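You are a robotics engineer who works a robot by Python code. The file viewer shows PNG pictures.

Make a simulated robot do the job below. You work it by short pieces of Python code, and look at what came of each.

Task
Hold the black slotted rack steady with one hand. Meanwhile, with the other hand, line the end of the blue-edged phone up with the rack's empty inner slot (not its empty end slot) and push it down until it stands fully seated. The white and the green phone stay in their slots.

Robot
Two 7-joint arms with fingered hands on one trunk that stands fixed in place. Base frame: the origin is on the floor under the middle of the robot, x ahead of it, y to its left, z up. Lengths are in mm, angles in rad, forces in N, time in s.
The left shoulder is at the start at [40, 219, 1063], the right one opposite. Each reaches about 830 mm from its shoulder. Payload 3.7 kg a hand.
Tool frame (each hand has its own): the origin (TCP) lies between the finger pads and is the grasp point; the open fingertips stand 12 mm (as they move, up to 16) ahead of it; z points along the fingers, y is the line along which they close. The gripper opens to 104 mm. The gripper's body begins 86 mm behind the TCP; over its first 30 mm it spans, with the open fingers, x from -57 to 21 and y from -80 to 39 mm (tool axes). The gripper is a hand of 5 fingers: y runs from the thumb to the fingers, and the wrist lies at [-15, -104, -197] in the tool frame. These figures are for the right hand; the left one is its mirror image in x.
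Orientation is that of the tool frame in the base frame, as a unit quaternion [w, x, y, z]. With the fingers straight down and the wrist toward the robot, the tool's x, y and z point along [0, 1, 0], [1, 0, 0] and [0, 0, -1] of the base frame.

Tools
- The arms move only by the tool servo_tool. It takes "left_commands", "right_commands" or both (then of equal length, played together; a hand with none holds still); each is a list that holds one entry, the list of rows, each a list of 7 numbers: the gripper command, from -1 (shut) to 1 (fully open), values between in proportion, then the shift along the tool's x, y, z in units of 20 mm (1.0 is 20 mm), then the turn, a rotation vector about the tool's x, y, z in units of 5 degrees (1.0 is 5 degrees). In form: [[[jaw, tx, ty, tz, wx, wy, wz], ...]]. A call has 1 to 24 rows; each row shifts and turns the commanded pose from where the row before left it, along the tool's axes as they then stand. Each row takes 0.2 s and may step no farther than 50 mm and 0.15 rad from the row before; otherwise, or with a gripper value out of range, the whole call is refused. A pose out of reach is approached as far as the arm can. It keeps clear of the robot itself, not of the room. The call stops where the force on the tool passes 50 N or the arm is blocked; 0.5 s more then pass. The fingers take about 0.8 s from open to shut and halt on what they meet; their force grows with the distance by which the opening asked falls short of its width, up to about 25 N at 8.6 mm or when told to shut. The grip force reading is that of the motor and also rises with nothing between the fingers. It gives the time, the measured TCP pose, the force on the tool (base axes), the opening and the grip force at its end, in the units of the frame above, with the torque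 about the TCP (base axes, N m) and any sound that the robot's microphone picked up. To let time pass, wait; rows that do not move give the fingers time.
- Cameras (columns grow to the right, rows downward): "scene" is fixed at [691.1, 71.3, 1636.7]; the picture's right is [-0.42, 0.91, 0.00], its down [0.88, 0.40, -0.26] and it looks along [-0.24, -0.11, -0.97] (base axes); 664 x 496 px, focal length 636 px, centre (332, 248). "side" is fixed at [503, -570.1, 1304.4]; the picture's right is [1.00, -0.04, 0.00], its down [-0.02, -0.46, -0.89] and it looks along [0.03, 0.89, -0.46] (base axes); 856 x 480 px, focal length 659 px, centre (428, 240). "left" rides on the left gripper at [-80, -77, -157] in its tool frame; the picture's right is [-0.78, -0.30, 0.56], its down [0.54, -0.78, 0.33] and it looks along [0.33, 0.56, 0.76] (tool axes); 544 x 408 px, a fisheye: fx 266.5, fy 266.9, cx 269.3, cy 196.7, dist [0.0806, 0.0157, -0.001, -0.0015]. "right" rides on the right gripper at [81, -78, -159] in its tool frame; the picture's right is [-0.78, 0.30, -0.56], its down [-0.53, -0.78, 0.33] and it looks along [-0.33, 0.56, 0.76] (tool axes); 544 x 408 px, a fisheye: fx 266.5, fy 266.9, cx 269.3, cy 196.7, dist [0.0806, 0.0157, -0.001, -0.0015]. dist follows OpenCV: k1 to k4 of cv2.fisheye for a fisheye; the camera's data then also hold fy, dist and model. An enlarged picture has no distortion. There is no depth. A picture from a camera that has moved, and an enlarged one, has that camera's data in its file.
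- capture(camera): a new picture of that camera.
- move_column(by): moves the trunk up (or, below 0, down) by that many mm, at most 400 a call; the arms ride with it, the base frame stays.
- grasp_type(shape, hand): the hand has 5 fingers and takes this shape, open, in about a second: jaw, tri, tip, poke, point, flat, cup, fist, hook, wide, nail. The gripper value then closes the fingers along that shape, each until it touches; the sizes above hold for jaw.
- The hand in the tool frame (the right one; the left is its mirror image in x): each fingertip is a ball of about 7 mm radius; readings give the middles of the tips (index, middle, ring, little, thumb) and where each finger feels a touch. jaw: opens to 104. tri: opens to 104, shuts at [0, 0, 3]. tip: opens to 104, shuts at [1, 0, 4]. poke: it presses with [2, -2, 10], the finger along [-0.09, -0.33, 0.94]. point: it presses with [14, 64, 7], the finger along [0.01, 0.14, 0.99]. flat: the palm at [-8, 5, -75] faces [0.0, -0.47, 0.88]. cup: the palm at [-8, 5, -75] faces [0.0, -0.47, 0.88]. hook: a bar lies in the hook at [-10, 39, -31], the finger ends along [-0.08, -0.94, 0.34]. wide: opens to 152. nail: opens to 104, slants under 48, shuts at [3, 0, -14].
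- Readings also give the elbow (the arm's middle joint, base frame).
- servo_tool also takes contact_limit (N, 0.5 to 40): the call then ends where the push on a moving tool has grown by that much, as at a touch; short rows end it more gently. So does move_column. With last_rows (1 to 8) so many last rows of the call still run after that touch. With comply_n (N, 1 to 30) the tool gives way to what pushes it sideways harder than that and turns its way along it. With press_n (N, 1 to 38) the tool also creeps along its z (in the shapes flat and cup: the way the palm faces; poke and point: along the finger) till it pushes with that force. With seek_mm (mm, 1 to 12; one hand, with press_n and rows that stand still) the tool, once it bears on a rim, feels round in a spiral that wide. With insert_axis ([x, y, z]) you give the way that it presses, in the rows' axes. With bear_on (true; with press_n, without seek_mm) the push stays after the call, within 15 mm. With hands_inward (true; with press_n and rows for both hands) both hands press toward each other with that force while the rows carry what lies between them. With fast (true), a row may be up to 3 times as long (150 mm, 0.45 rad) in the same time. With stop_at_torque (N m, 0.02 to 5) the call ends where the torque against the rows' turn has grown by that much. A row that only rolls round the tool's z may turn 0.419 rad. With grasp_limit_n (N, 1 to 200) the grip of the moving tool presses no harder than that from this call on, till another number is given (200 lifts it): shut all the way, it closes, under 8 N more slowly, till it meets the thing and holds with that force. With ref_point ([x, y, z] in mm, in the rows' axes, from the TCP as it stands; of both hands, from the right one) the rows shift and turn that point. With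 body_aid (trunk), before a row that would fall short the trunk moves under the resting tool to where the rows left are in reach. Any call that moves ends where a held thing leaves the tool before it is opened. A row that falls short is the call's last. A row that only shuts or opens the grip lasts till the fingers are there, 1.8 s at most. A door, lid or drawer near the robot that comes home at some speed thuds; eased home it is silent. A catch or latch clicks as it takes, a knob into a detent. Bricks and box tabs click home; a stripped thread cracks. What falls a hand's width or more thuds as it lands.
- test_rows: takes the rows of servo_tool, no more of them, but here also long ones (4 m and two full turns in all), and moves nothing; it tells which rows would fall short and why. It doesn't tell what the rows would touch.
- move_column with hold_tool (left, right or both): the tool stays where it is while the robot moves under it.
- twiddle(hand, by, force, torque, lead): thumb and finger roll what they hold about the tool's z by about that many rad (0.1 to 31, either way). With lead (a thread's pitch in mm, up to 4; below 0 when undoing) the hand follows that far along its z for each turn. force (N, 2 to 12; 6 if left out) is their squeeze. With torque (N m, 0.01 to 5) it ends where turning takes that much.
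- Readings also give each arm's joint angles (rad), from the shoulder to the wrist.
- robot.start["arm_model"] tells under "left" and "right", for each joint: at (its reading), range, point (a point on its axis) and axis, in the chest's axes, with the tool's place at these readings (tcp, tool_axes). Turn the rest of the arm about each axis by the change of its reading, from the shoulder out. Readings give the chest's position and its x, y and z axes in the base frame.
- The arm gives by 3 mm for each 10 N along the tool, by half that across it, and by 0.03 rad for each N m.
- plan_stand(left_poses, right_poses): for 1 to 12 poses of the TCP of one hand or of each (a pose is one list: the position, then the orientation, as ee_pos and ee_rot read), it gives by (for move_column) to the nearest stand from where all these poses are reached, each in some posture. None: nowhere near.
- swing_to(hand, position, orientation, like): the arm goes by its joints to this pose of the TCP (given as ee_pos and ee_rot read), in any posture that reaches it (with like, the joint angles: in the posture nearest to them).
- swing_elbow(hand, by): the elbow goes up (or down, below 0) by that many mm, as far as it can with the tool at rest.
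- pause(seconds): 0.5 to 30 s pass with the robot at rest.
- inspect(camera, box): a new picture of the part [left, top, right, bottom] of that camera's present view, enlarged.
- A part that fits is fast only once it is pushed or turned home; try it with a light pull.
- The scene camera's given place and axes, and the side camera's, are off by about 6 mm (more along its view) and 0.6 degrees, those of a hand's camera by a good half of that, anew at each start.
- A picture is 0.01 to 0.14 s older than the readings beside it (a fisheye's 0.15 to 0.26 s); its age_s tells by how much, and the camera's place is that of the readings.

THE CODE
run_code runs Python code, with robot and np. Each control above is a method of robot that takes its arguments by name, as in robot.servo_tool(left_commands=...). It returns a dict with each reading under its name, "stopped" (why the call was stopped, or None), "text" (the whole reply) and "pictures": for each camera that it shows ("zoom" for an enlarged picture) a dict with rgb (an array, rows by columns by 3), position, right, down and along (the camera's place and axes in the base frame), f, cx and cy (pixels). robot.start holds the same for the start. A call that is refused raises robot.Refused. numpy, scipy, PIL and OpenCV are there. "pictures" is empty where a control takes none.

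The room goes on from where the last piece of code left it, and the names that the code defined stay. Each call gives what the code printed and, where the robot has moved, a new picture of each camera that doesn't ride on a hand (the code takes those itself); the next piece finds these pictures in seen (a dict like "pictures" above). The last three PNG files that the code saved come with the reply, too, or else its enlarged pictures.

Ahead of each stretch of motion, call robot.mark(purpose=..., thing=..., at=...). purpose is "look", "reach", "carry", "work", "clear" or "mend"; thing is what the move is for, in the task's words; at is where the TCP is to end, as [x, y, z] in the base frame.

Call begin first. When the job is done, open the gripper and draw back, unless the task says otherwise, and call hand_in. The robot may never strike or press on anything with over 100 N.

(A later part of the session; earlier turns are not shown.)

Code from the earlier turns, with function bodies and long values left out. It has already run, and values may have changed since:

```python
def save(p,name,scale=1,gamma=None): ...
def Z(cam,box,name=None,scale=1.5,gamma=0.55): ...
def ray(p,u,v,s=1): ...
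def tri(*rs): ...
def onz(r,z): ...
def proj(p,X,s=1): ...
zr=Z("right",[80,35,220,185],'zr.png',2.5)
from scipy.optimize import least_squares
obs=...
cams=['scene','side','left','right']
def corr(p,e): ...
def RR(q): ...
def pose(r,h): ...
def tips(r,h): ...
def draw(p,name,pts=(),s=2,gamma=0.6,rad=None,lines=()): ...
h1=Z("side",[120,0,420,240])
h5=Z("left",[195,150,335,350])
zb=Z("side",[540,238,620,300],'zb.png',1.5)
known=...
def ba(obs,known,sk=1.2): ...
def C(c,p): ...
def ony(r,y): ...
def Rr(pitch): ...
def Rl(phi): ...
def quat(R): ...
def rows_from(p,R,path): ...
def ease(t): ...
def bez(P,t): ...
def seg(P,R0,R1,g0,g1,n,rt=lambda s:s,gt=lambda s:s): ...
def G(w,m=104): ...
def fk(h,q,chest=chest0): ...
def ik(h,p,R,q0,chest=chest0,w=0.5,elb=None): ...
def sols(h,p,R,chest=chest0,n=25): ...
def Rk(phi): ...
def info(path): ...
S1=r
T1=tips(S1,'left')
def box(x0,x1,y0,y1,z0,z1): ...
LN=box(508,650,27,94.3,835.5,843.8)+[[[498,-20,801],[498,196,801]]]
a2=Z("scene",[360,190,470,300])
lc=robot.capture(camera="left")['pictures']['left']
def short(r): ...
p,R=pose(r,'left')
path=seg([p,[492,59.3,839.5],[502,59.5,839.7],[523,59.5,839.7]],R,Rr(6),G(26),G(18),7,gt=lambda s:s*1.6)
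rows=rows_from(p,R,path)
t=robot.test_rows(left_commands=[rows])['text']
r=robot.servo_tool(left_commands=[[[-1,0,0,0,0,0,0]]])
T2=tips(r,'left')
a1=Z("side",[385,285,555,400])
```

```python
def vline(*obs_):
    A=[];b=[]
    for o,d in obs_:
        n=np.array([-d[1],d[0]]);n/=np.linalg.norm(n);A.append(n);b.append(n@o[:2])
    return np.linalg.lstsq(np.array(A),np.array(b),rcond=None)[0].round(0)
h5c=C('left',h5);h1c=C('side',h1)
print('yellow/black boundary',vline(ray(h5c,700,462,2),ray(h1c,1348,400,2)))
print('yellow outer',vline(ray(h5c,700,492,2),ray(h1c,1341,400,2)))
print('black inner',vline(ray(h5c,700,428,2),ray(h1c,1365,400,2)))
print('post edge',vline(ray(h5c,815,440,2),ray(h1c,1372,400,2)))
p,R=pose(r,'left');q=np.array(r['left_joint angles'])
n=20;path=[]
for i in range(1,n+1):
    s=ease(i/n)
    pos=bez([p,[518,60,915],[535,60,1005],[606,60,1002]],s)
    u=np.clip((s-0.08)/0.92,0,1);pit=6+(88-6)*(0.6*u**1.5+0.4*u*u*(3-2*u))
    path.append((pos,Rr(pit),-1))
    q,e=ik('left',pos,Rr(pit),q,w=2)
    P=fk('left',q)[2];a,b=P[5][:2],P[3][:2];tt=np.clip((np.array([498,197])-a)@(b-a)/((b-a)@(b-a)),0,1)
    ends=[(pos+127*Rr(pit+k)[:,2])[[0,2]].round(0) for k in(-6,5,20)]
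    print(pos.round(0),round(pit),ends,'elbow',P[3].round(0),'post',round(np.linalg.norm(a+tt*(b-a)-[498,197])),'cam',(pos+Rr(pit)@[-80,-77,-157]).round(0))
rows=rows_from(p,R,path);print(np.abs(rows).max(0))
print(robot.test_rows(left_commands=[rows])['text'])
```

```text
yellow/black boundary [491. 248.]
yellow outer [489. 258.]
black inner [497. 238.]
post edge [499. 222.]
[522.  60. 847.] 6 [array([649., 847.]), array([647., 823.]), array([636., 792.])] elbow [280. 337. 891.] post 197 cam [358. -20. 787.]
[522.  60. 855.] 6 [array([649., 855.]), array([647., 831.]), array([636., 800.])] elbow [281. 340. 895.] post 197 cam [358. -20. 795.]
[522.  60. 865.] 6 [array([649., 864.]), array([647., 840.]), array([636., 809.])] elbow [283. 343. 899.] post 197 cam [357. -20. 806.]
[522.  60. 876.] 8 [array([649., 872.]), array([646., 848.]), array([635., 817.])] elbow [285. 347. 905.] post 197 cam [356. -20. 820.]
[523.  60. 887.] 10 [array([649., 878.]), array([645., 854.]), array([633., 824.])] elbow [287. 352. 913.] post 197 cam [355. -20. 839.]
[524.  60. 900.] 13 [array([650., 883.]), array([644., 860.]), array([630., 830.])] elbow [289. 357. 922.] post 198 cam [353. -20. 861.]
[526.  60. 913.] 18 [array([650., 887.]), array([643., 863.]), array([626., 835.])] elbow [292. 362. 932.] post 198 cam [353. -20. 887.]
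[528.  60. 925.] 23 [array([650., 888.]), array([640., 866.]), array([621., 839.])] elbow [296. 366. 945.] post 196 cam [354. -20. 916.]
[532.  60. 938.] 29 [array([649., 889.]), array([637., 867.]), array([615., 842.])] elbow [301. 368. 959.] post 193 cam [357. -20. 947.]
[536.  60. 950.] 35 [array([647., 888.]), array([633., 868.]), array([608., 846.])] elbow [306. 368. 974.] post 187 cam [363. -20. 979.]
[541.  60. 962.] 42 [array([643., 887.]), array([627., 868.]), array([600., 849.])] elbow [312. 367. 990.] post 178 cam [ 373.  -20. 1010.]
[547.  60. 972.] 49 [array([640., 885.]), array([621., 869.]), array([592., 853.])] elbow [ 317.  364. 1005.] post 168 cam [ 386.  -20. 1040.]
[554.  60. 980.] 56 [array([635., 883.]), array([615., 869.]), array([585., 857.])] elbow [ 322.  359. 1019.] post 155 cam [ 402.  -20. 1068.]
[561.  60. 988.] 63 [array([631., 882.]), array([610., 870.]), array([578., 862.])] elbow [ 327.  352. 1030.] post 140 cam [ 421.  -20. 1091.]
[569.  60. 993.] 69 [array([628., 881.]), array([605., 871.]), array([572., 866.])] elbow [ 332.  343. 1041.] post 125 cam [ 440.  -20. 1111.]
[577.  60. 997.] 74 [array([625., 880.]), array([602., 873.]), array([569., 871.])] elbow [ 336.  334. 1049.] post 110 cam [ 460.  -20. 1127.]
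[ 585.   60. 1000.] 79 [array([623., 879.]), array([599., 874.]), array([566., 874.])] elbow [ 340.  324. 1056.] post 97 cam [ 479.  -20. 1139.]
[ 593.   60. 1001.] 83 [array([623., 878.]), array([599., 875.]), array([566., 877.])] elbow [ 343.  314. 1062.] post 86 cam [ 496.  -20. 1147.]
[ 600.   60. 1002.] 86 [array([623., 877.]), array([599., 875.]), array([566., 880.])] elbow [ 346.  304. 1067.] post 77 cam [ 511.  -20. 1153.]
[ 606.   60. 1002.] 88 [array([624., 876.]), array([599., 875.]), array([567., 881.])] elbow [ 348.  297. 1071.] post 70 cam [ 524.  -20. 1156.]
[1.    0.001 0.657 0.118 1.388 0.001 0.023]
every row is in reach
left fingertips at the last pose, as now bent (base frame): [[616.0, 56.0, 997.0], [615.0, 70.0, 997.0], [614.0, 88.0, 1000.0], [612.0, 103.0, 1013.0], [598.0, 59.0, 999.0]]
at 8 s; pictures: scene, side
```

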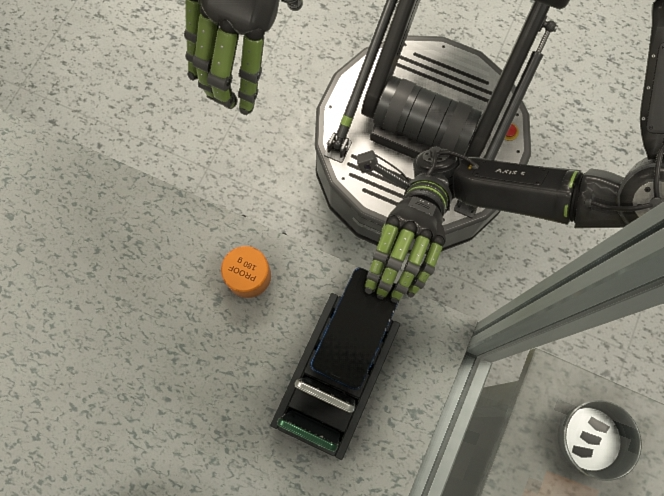

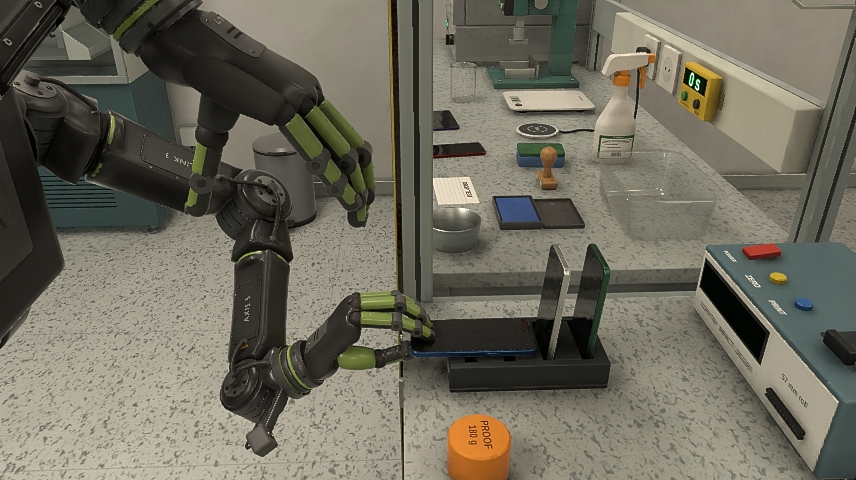

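```python
robot.mark(purpose="carry",thing="blue-edged phone",at=[606,60,1002])
r=robot.servo_tool(left_commands=[rows]);print(r['text'])
T3=tips(r,'left');print(T3)
b1=Z("side",[430,150,650,400]);draw(C('side',b1),'b1.png',T3,2,rad=7)
lc=robot.capture(camera="left")['pictures']['left'];save(lc,'b2.png',2,0.6)
b3=Z("right",[70,25,240,195],'b3.png',2)
```

```text
time_s: 12.8
left_ee_pos: [605.5, 58.5, 1001.5]
left_ee_rot: [0.013, 0.707, 0.707, 0.012]
left_ft_force: [0.5, -0.8, -1.1]
left_ft_torque: [0.02, -0.04, 0.01]
left_grip_width: 2.7
left_finger_force: 24.9
left_shape: jaw
left_fingertips: [[-7.1, 10.2, 4.3], [10.2, 7.8, 4.1], [27.5, 5.9, -0.1], [43.3, 5.6, -12.0], [-1.6, -6.3, 2.0]]
left_touch: [[-7.7, 6.4, 3.8], [8.6, 3.9, 3.4], [25.9, 1.4, -1.2], -, [-0.8, -3.1, 2.9]]
left_joint angles: [1.559, 0.304, -1.103, 1.401, 0.885, -1.641, 0.913]
left_elbow: [347.5, 297.1, 1069.7]
right_ee_pos: [410.2, -117.6, 1096.7]
right_ee_rot: [-0.001, 0.707, 0.707, -0.001]
right_ft_force: [0.9, 0.2, 0.0]
right_ft_torque: [-0.01, -0.02, 0.02]
right_grip_width: 103.7
right_finger_force: 0.0
right_shape: jaw
right_fingertips: [[6.6, 57.7, 2.1], [-11.9, 59.5, 4.6], [-27.7, 58.9, 0.4], [-43.6, 56.8, -19.3], [0.2, -58.6, 1.6]]
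right_joint angles: [2.019, 0.67, -1.244, 2.012, -1.627, 1.82, -1.831]
right_elbow: [273.1, -403.5, 1185.7]
left joints allow a turn about the tool's z of: [1.745, -1.396]
trunk travel left (down, up): [-300.0, 171.0]
chest position: [2.0, -0.9, 1064.2]
chest axes: [[1.0, 0.0, -0.0025], [0.0, 1.0, 0.0005], [0.0025, -0.0005, 1.0]]
[[ 615.845   51.394  997.573]
 [ 613.44    68.694  997.664]
 [ 611.393   86.    1001.77 ]
 [ 610.673  101.817 1013.629]
 [ 599.275   56.897  999.281]]
at 13 s; pictures: scene, side, b1.png, b2.png, b3.png
```

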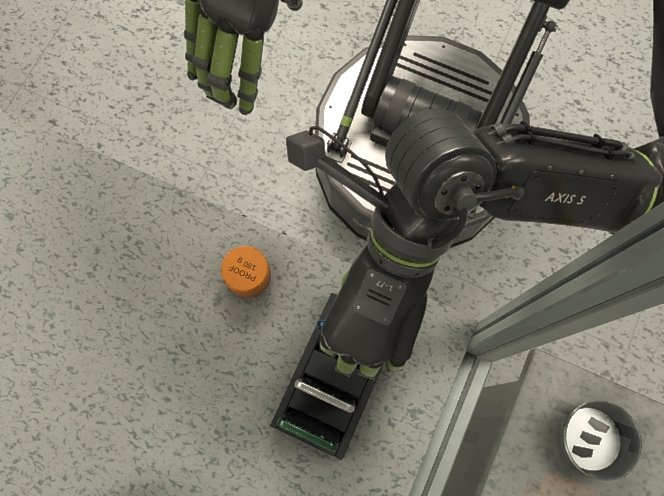

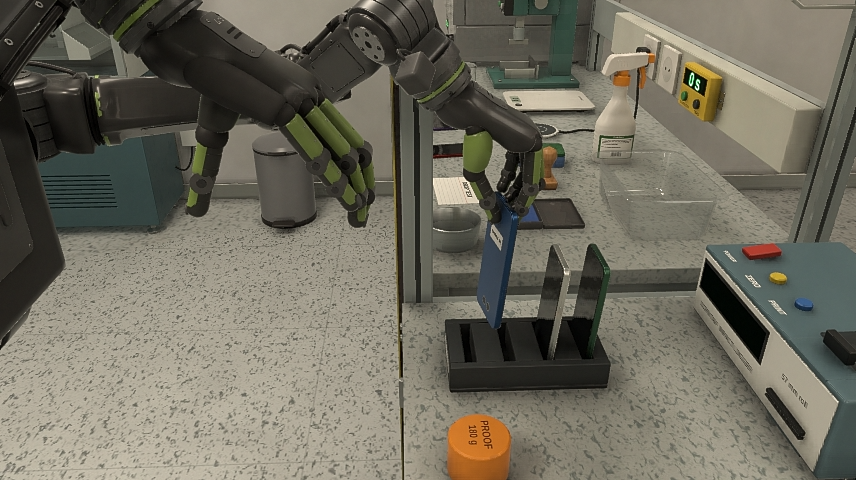

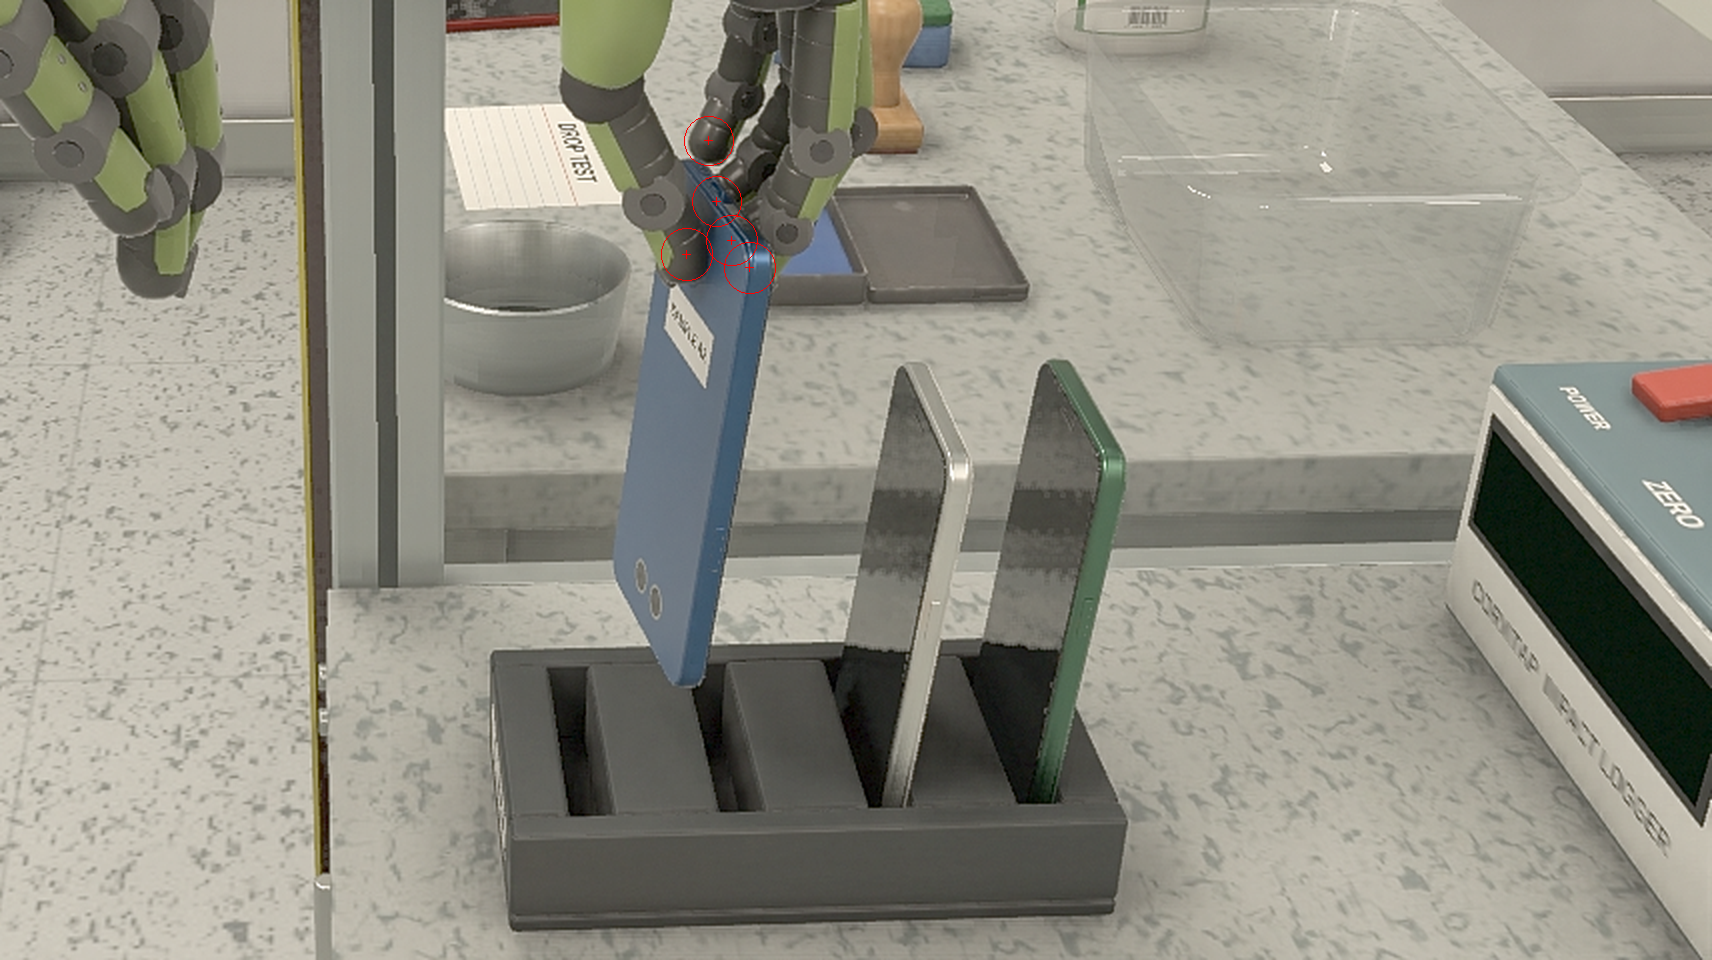

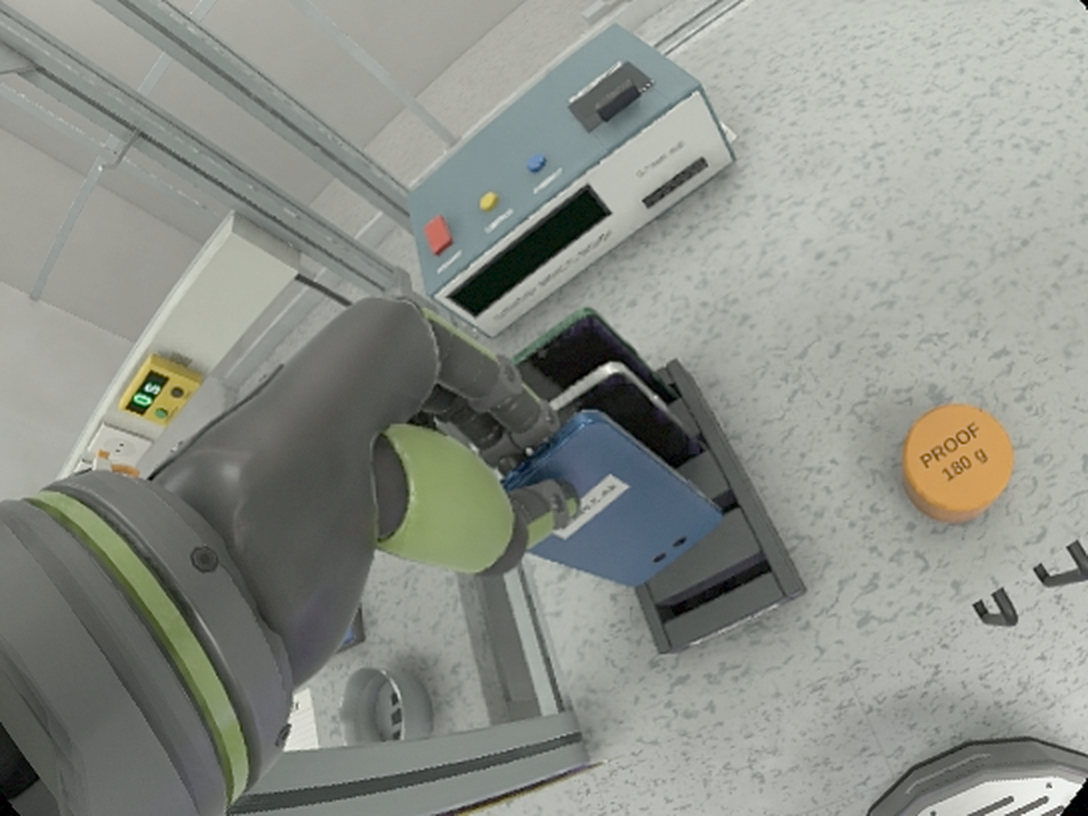

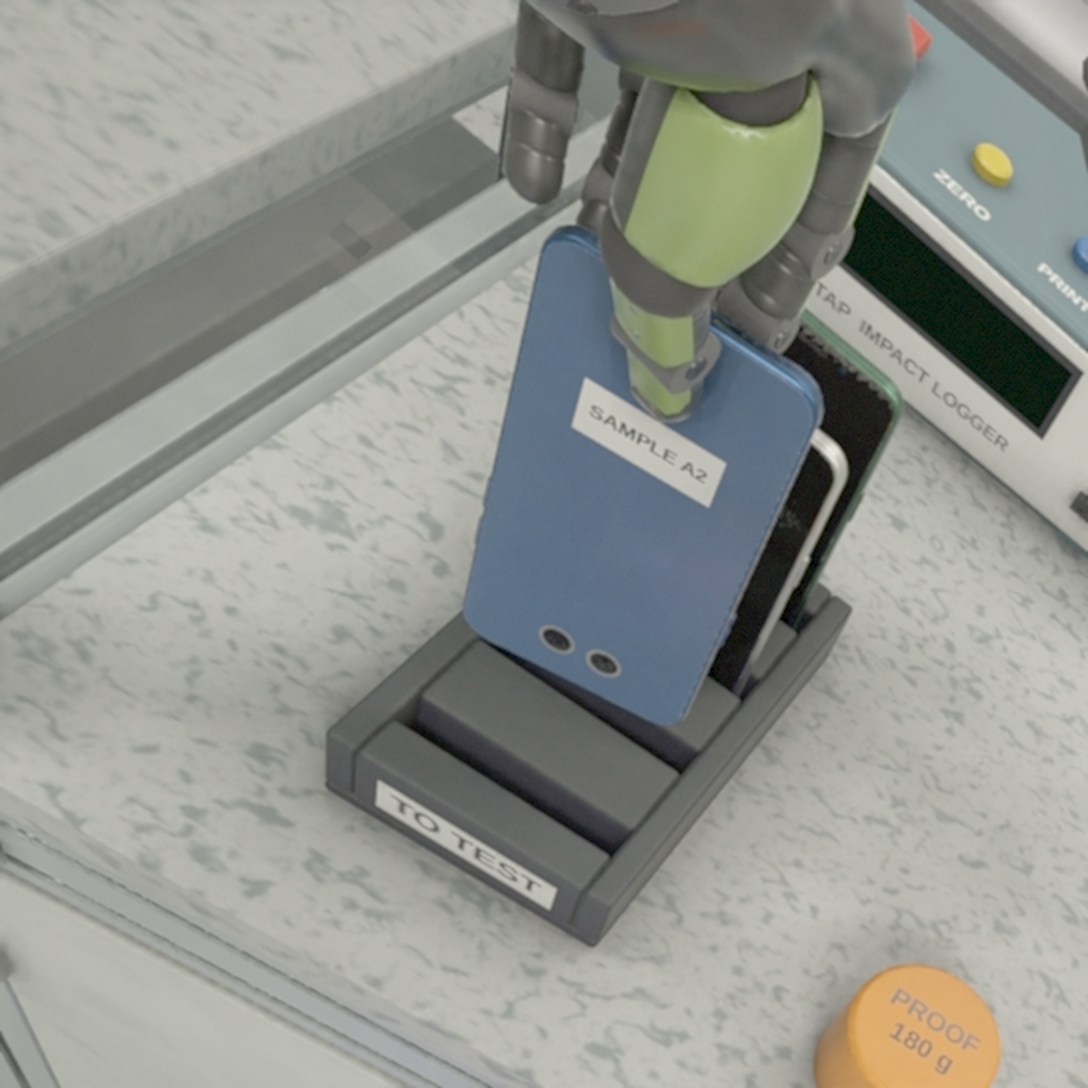

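```python
S3=r
c1=Z("side",[445,290,565,380],'c1.png',2,0.45)
c2=Z("left",[260,170,410,335],'c2.png',2.5)
c3=Z("right",[95,55,215,175],'c3.png',2.5)
```

```text
at 13 s; pictures: c1.png, c2.png, c3.png
```

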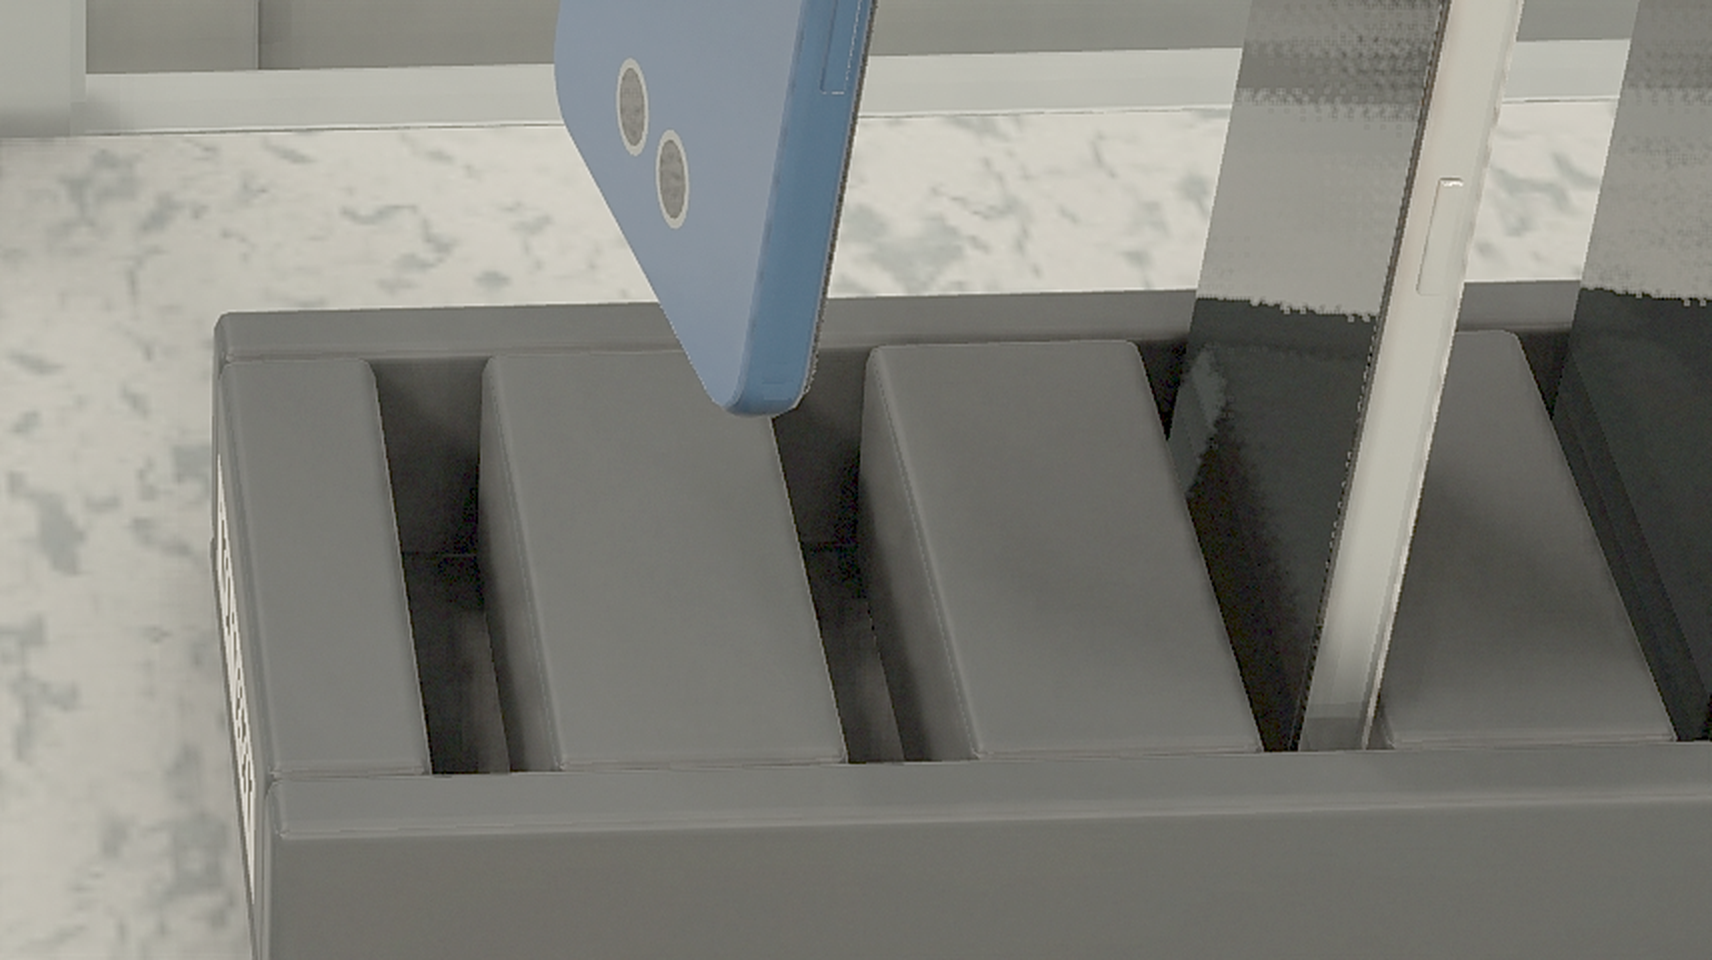

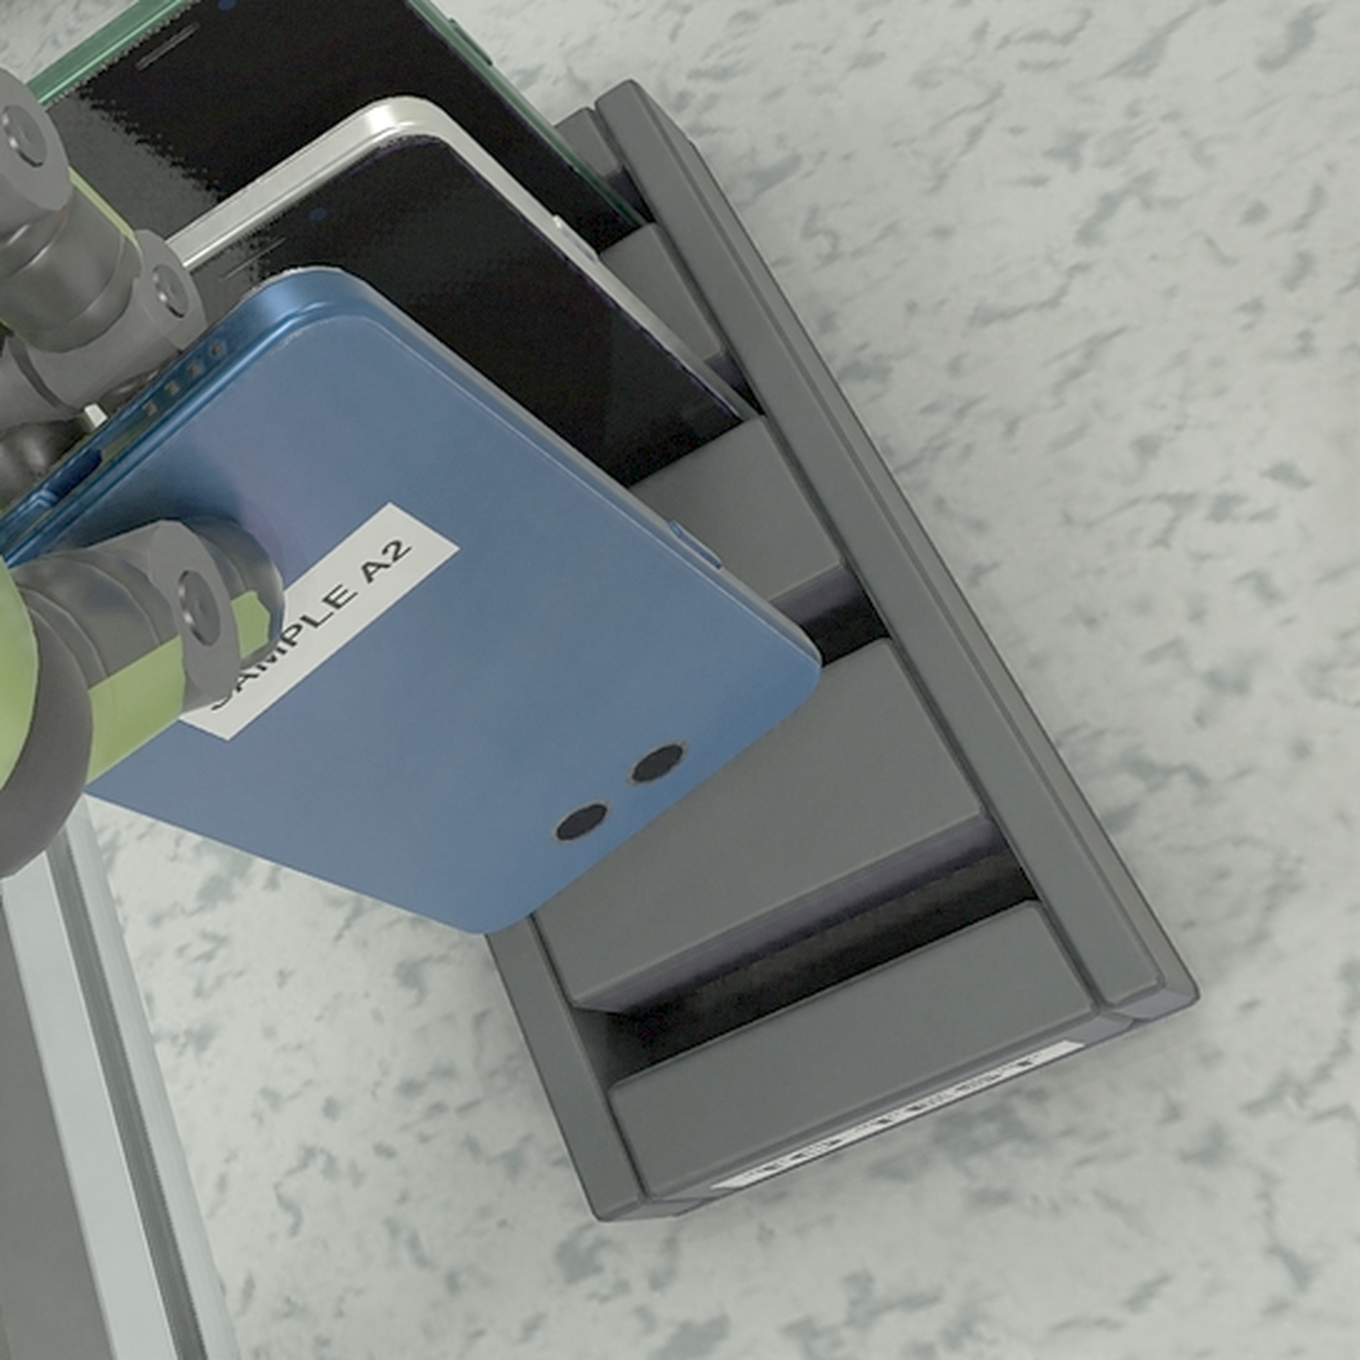

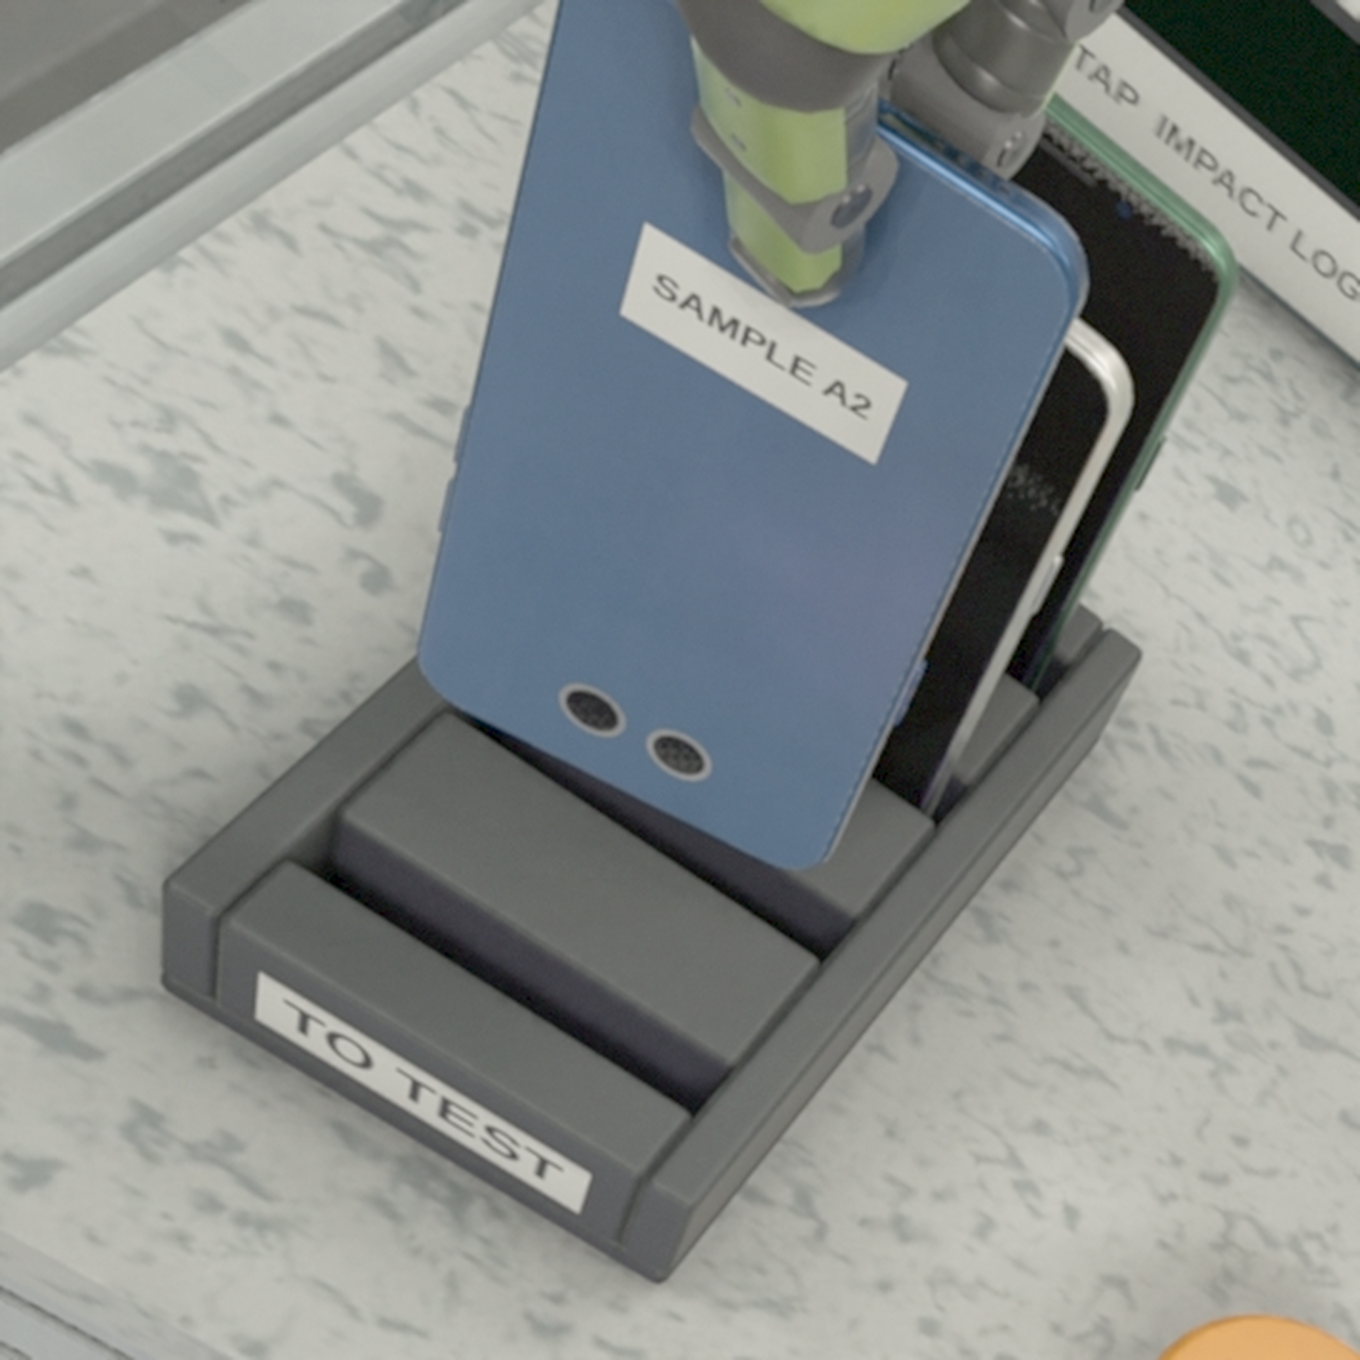

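```python
c4=Z("side",[455,185,545,335],'c4.png',2.4,0.55)
c5=Z("scene",[290,280,400,390],'c5.png',1.5,0.5)
```

```text
at 13 s; pictures: c5.png
```

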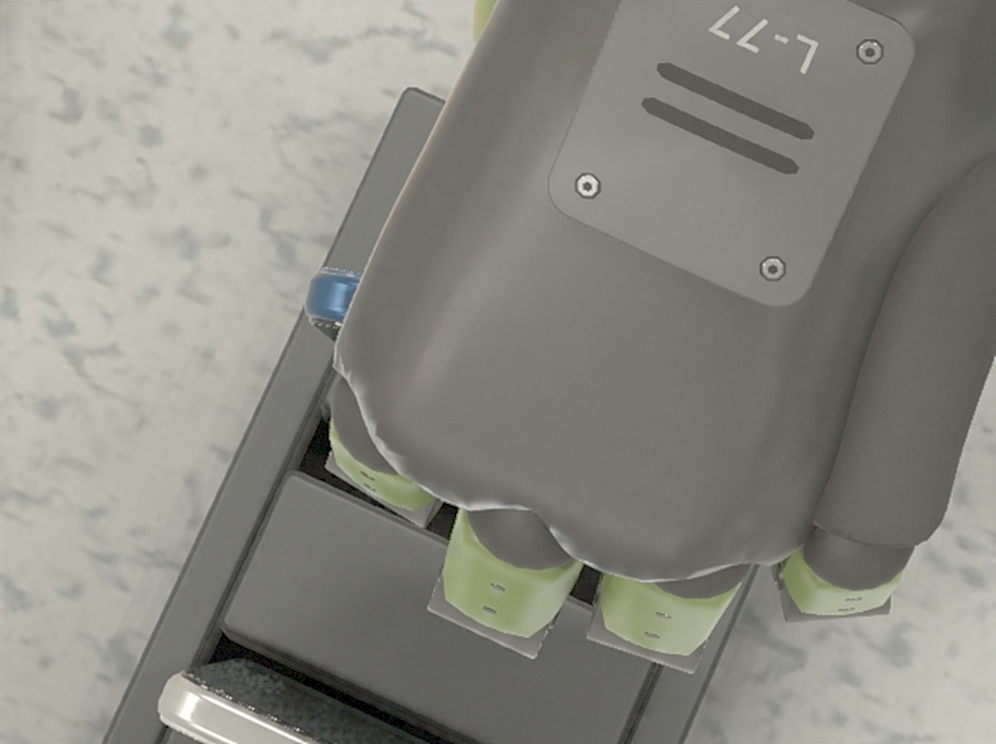

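```python
c4=Z("side",[440,188,580,268],'c4.png',2,0.55)
c6=Z("side",[455,185,545,335],'c6.png',2,0.55)
```

```text
at 13 s; pictures: c4.png, c6.png
```

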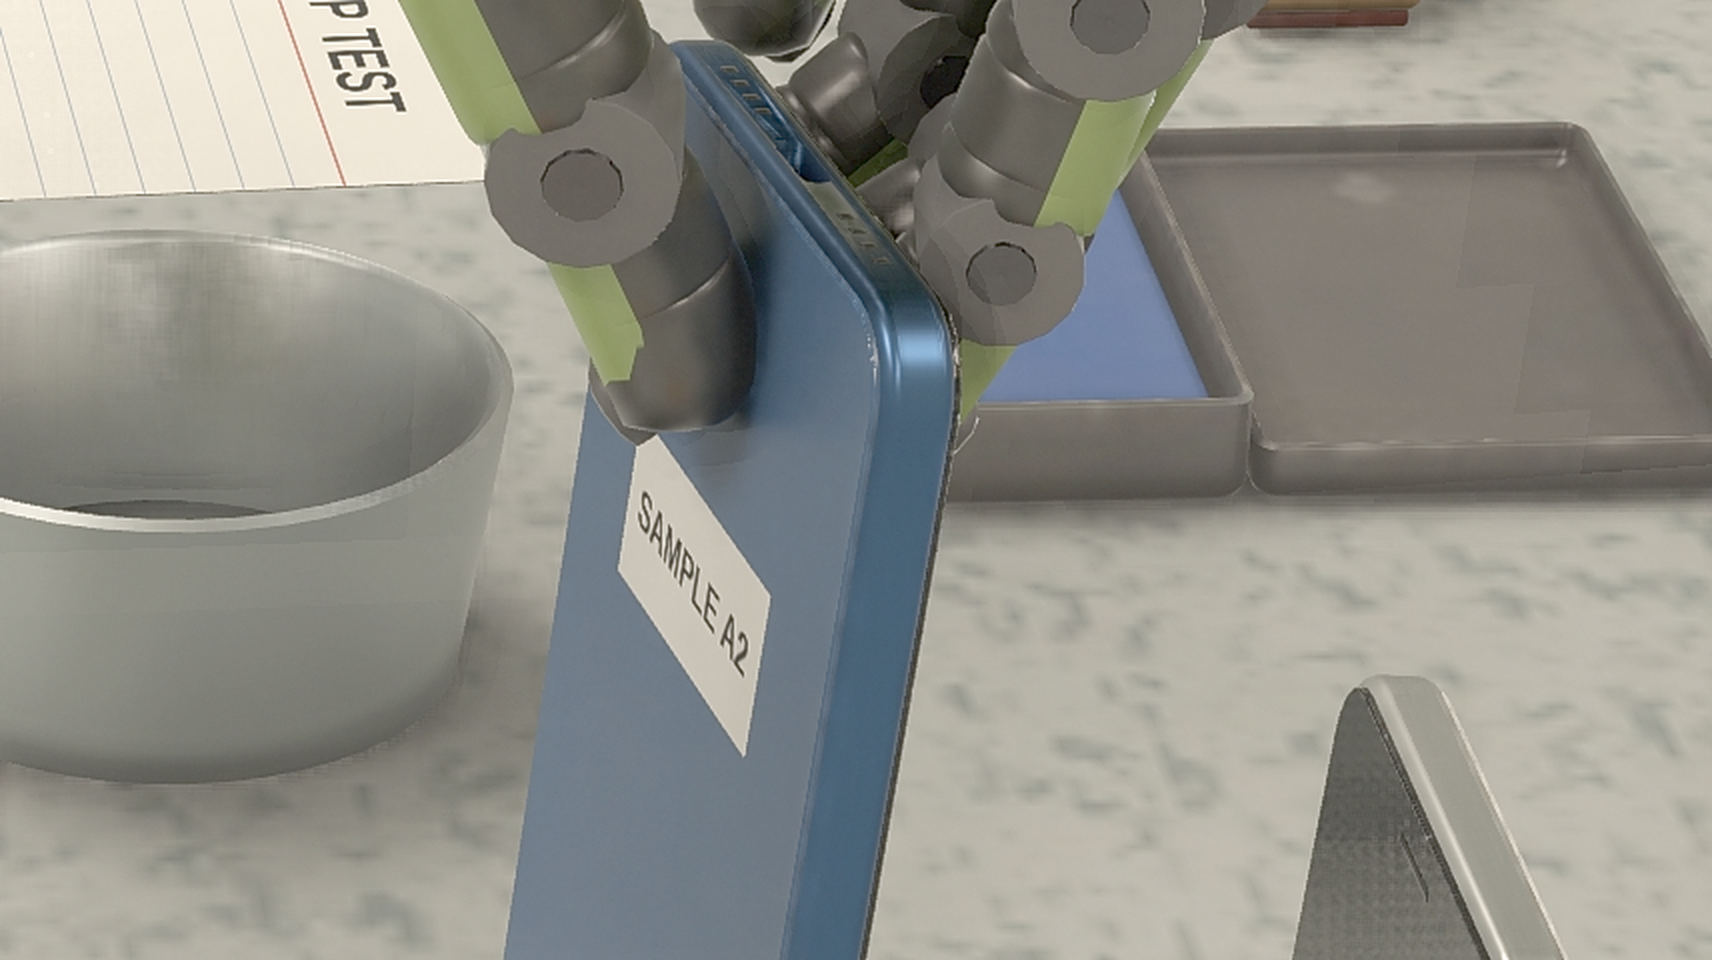

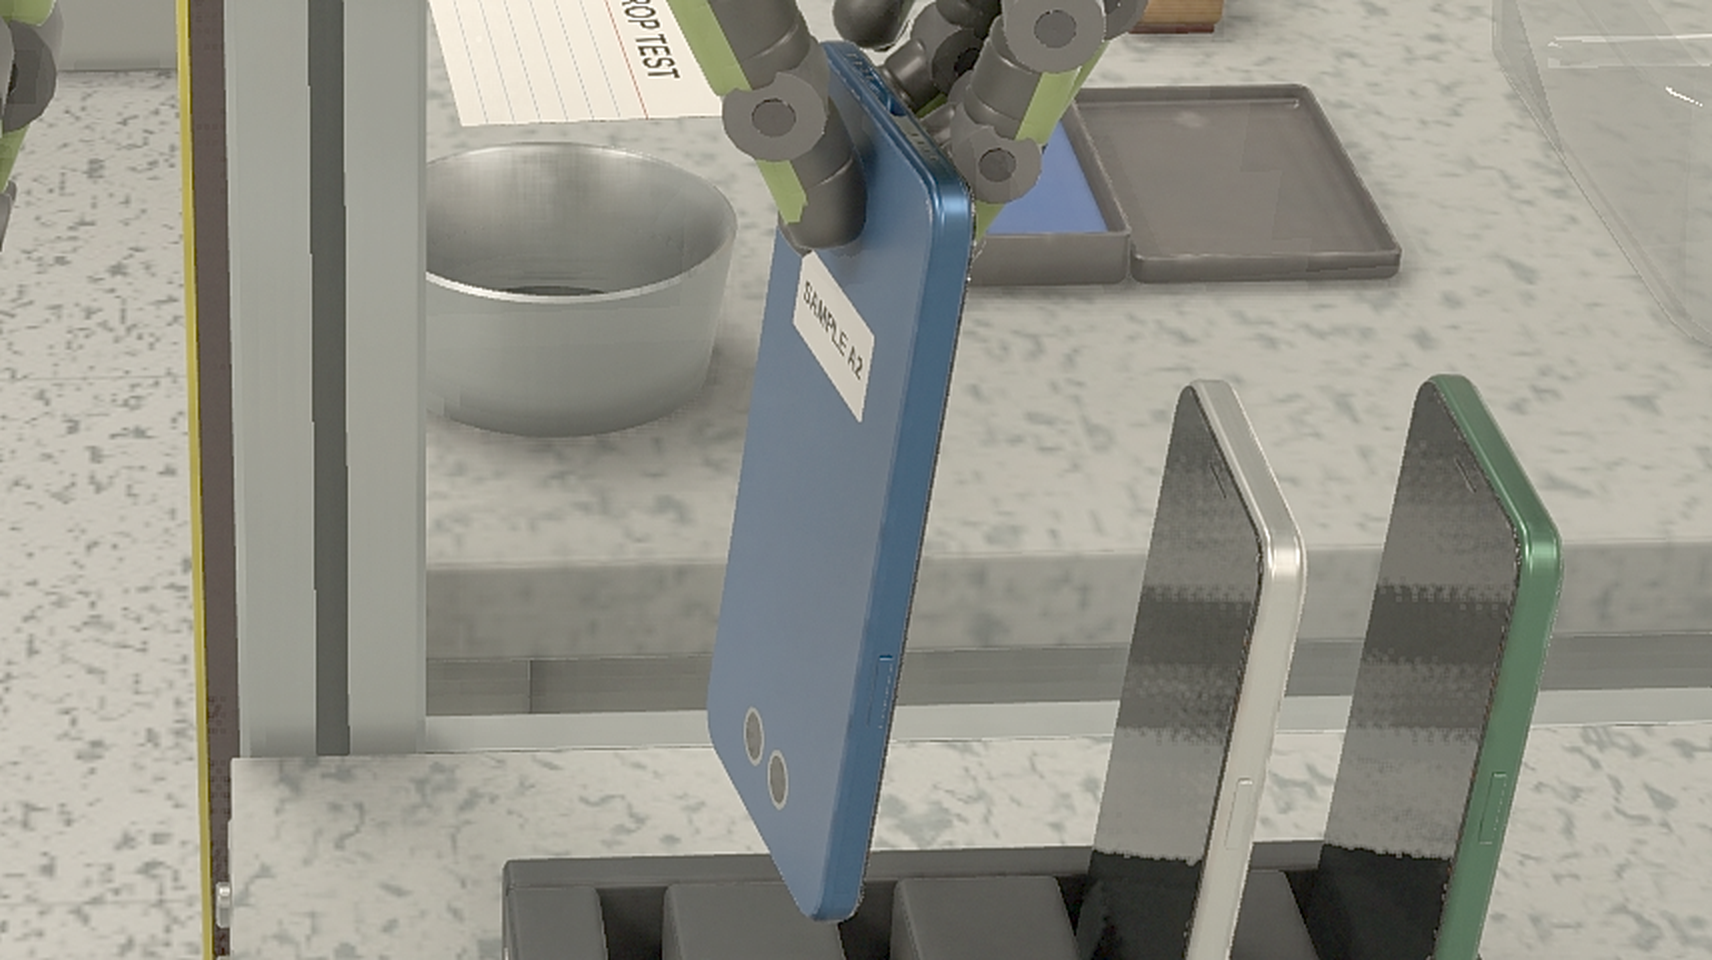

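```python
def corr2(p,e):  # error in the camera's own axes
    B=np.stack([p['right'],p['down'],p['along']],1)
    return corr(p,np.r_[B@e[:3],B@e[3:]])
def ba2(obs,known,sk=1.2,so_=0.35):
    keys=list(obs);shots=sorted({o[0] for k in keys for o in obs[k]}|{k[0] for k in known})
    ex=[s for s in shots if s not in('scene','side')];ne=len(ex)
    base=lambda s:s.rstrip('0123456789')
    X0=np.array([tri(*[ray(p,u,w,s) for c,p,u,w,s in obs[k]])[0] for k in keys])
    cache={}
    def ry(c,p,u,w,s,Es):
        key=(id(p),u,w)
        if key not in cache:
            B=np.stack([p['right'],p['down'],p['along']],1);o,d=ray(p,u,w,s);cache[key]=(B,o,d)
        B,o,d=cache[key];e=Es[c];wv=B@e[3:]
        return o+B@e[:3],d+np.cross(wv,d)+0.5*np.cross(wv,np.cross(wv,d))
    def un(x):
        E4=x[:24].reshape(4,6);D=x[24:24+6*ne].reshape(-1,6)
        Es={s:E4[cams.index(base(s))]+(D[ex.index(s)] if s in ex else 0) for s in shots}
        return E4,D,Es,x[24+6*ne:].reshape(-1,3)
    def f(x):
        E4,D,Es,X=un(x);r=[]
        for i in range(4):
            s=1 if i<2 else .55
            r+=list(E4[i,:3]/(4*s))+list(E4[i,3:]/(0.007*s))
        r+=list((D/[1,1,1,.003,.003,.003]).ravel())
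        for j,k in enumerate(keys):
            for ob in obs[k]:
                o,d=ry(*ob,Es);r+=list(np.cross(X[j]-o,d)/(so_*(2 if k in('A','B','C','D','Abot','logger','disp') else 1)))
        for ob in known:
            o,d=ry(*ob[:5],Es);r+=list(np.cross(ob[5]-o,d)/sk)
        zz=X[:4,2]; r+=list((zz-zz.mean())/0.3)
        return np.array(r)
    so=least_squares(f,np.r_[np.zeros(24+6*ne),X0.ravel()],x_scale=np.r_[np.tile([1,1,1,.002,.002,.002],4+ne),np.ones(X0.size)])
    E4,D,Es,X=un(so.x);print('cost',so.cost)
    for j,k in enumerate(keys): print(k,X[j].round(1),[round(float(np.linalg.norm(np.cross(X[j]-ry(*ob,Es)[0],ry(*ob,Es)[1]))),1) for ob in obs[k]])
    return dict(zip(cams,E4)),Es,dict(zip(keys,X))
ob2={k:list(v) for k,v in obs.items()}
ob2['A']+=[('left3',c2,1160,985,2.5),('right3',c3,692,1203,2.5),('side',c1,270,838,2)]
ob2['B']+=[('left3',c2,593,1218,2.5),('right3',c3,164,884,2.5),('side',c1,217,313,2)]
ob2['C']+=[('left3',c2,634,80,2.5),('right3',c3,1143,653,2.5)]
ob2['Abot']+=[('left3',c2,1201,995,2.5),('right3',c3,664,1283,2.5)]
ob2['tTL']=[('left3',c2,709,1183,2.5),('right3',c3,259,971,2.5),('side',c1,219,452,2)]
ob2['tTR']=[('left3',c2,1069,1040,2.5),('right3',c3,590,1170,2.5)]
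ob2['tBR']=[('left3',c2,1086,1047,2.5),('right3',c3,581,1214,2.5),('side',c1,252,905,2)]
ob2['wcam']=[('left3',c2,318,213,2.5),('right',zr,1033,483,2.5),('side',zb,396,320,1.5)]
ob2['gcam']=[('left3',c2,227,3,2.5),('right',zr,1128,389,2.5),('right3',c3,1124,210,2.5),('side',zb,852,308,1.5)]
ob2['TR']=[('left3',c2,391,502,2.5),('right3',c3,908,381,2.5),('side',c4,771,597,2)]
ob2['BR']=[('left3',c2,460,547,2.5),('right3',c3,876,465,2.5),('side',c4,745,757,2)]
ob2['BL']=[('left3',c2,227,740,2.5),('right3',c3,619,315,2.5),('side',c4,618,571,2)]
ob2['L1']=[('left3',c2,582,822,2.5),('right3',c3,592,709,2.5),('side',c1,632,106,2)]
ob2['L2']=[('left3',c2,657,763,2.5),('right3',c3,679,755,2.5),('side',c1,672,179,2)]
kn2=known+[('side',c4,680,358,2,T3[4]),('right3',b3,536,175,2,T3[3])]
E4,Es,X2=ba2(ob2,kn2)
Pp=np.array([X2[k] for k in('TR','BR','BL','L1','L2')]);cP=Pp.mean(0)
nrm=np.linalg.svd(Pp-cP)[2][2];nrm*=np.sign(nrm[0])
ax=(X2['BR']+X2['BL'])/2-(X2['L1']+X2['L2'])/2;print('len',np.linalg.norm(ax));ax/=np.linalg.norm(ax)
print('normal',nrm,'yaw',np.degrees(np.arctan2(nrm[1],nrm[0])),'up axis',ax,'label dir',(X2['BL']-X2['BR'])/np.linalg.norm(X2['BL']-X2['BR']))
```

```text
cost 43.6781410138802
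A [551.   13.7 834.7] [0.8, 0.3, 0.3, 0.5, 0.4, 0.8, 0.8]
B [550.8 108.  834.7] [0.6, 0.2, 0.6, 0.1, 0.6, 0.3, 0.2]
C [729.1  13.7 834.6] [0.4, 0.7, 0.4, 0.3, 0.4, 0.1]
D [729.1 108.5 834.6] [0.3, 0.3]
spk [643.9  60.7 843.7] [0.1, 0.4, 0.5, 0.3]
cam [644.1  48.9 843.8] [0.2, 0.1, 0.2, 0.2]
Abot [551.1  13.2 801. ] [0.4, 0.8, 0.5, 0.1, 0.5]
logger [889.8 166.  806.1] [0.8, 0.3, 0.5]
disp [887.5 158.3 842.4] [0.6, 0.3, 0.7]
tTL [550.1  90.9 827.1] [0.4, 0.2, 0.2]
tTR [549.7  30.5 828.8] [0.5, 0.5]
tBR [549.8  30.6 811.4] [0.4, 0.4, 0.2]
wcam [669.   49.  942.2] [0.1, 0.1, 0.1]
gcam [711.7  49.  942.4] [0.2, 0.1, 0.1, 0.3]
TR [605.2  41.6 981.5] [0.2, 0.2, 0.1]
BR [603.7  41.5 965.5] [0.1, 0.2, 0.1]
BL [596.9  77.3 965.6] [0.1, 0.1, 0.0]
L1 [591.9  66.3 889. ] [0.1, 0.2, 0.1]
L2 [594.6  52.5 888.7] [0.0, 0.0, 0.0]
len 77.07960058751856
normal [ 0.978  0.187 -0.09 ] yaw 10.807767103628263 up axis [0.092 0.    0.996] label dir [-0.186  0.983  0.001]
at 13 s; pictures: none, as the robot has not moved
```

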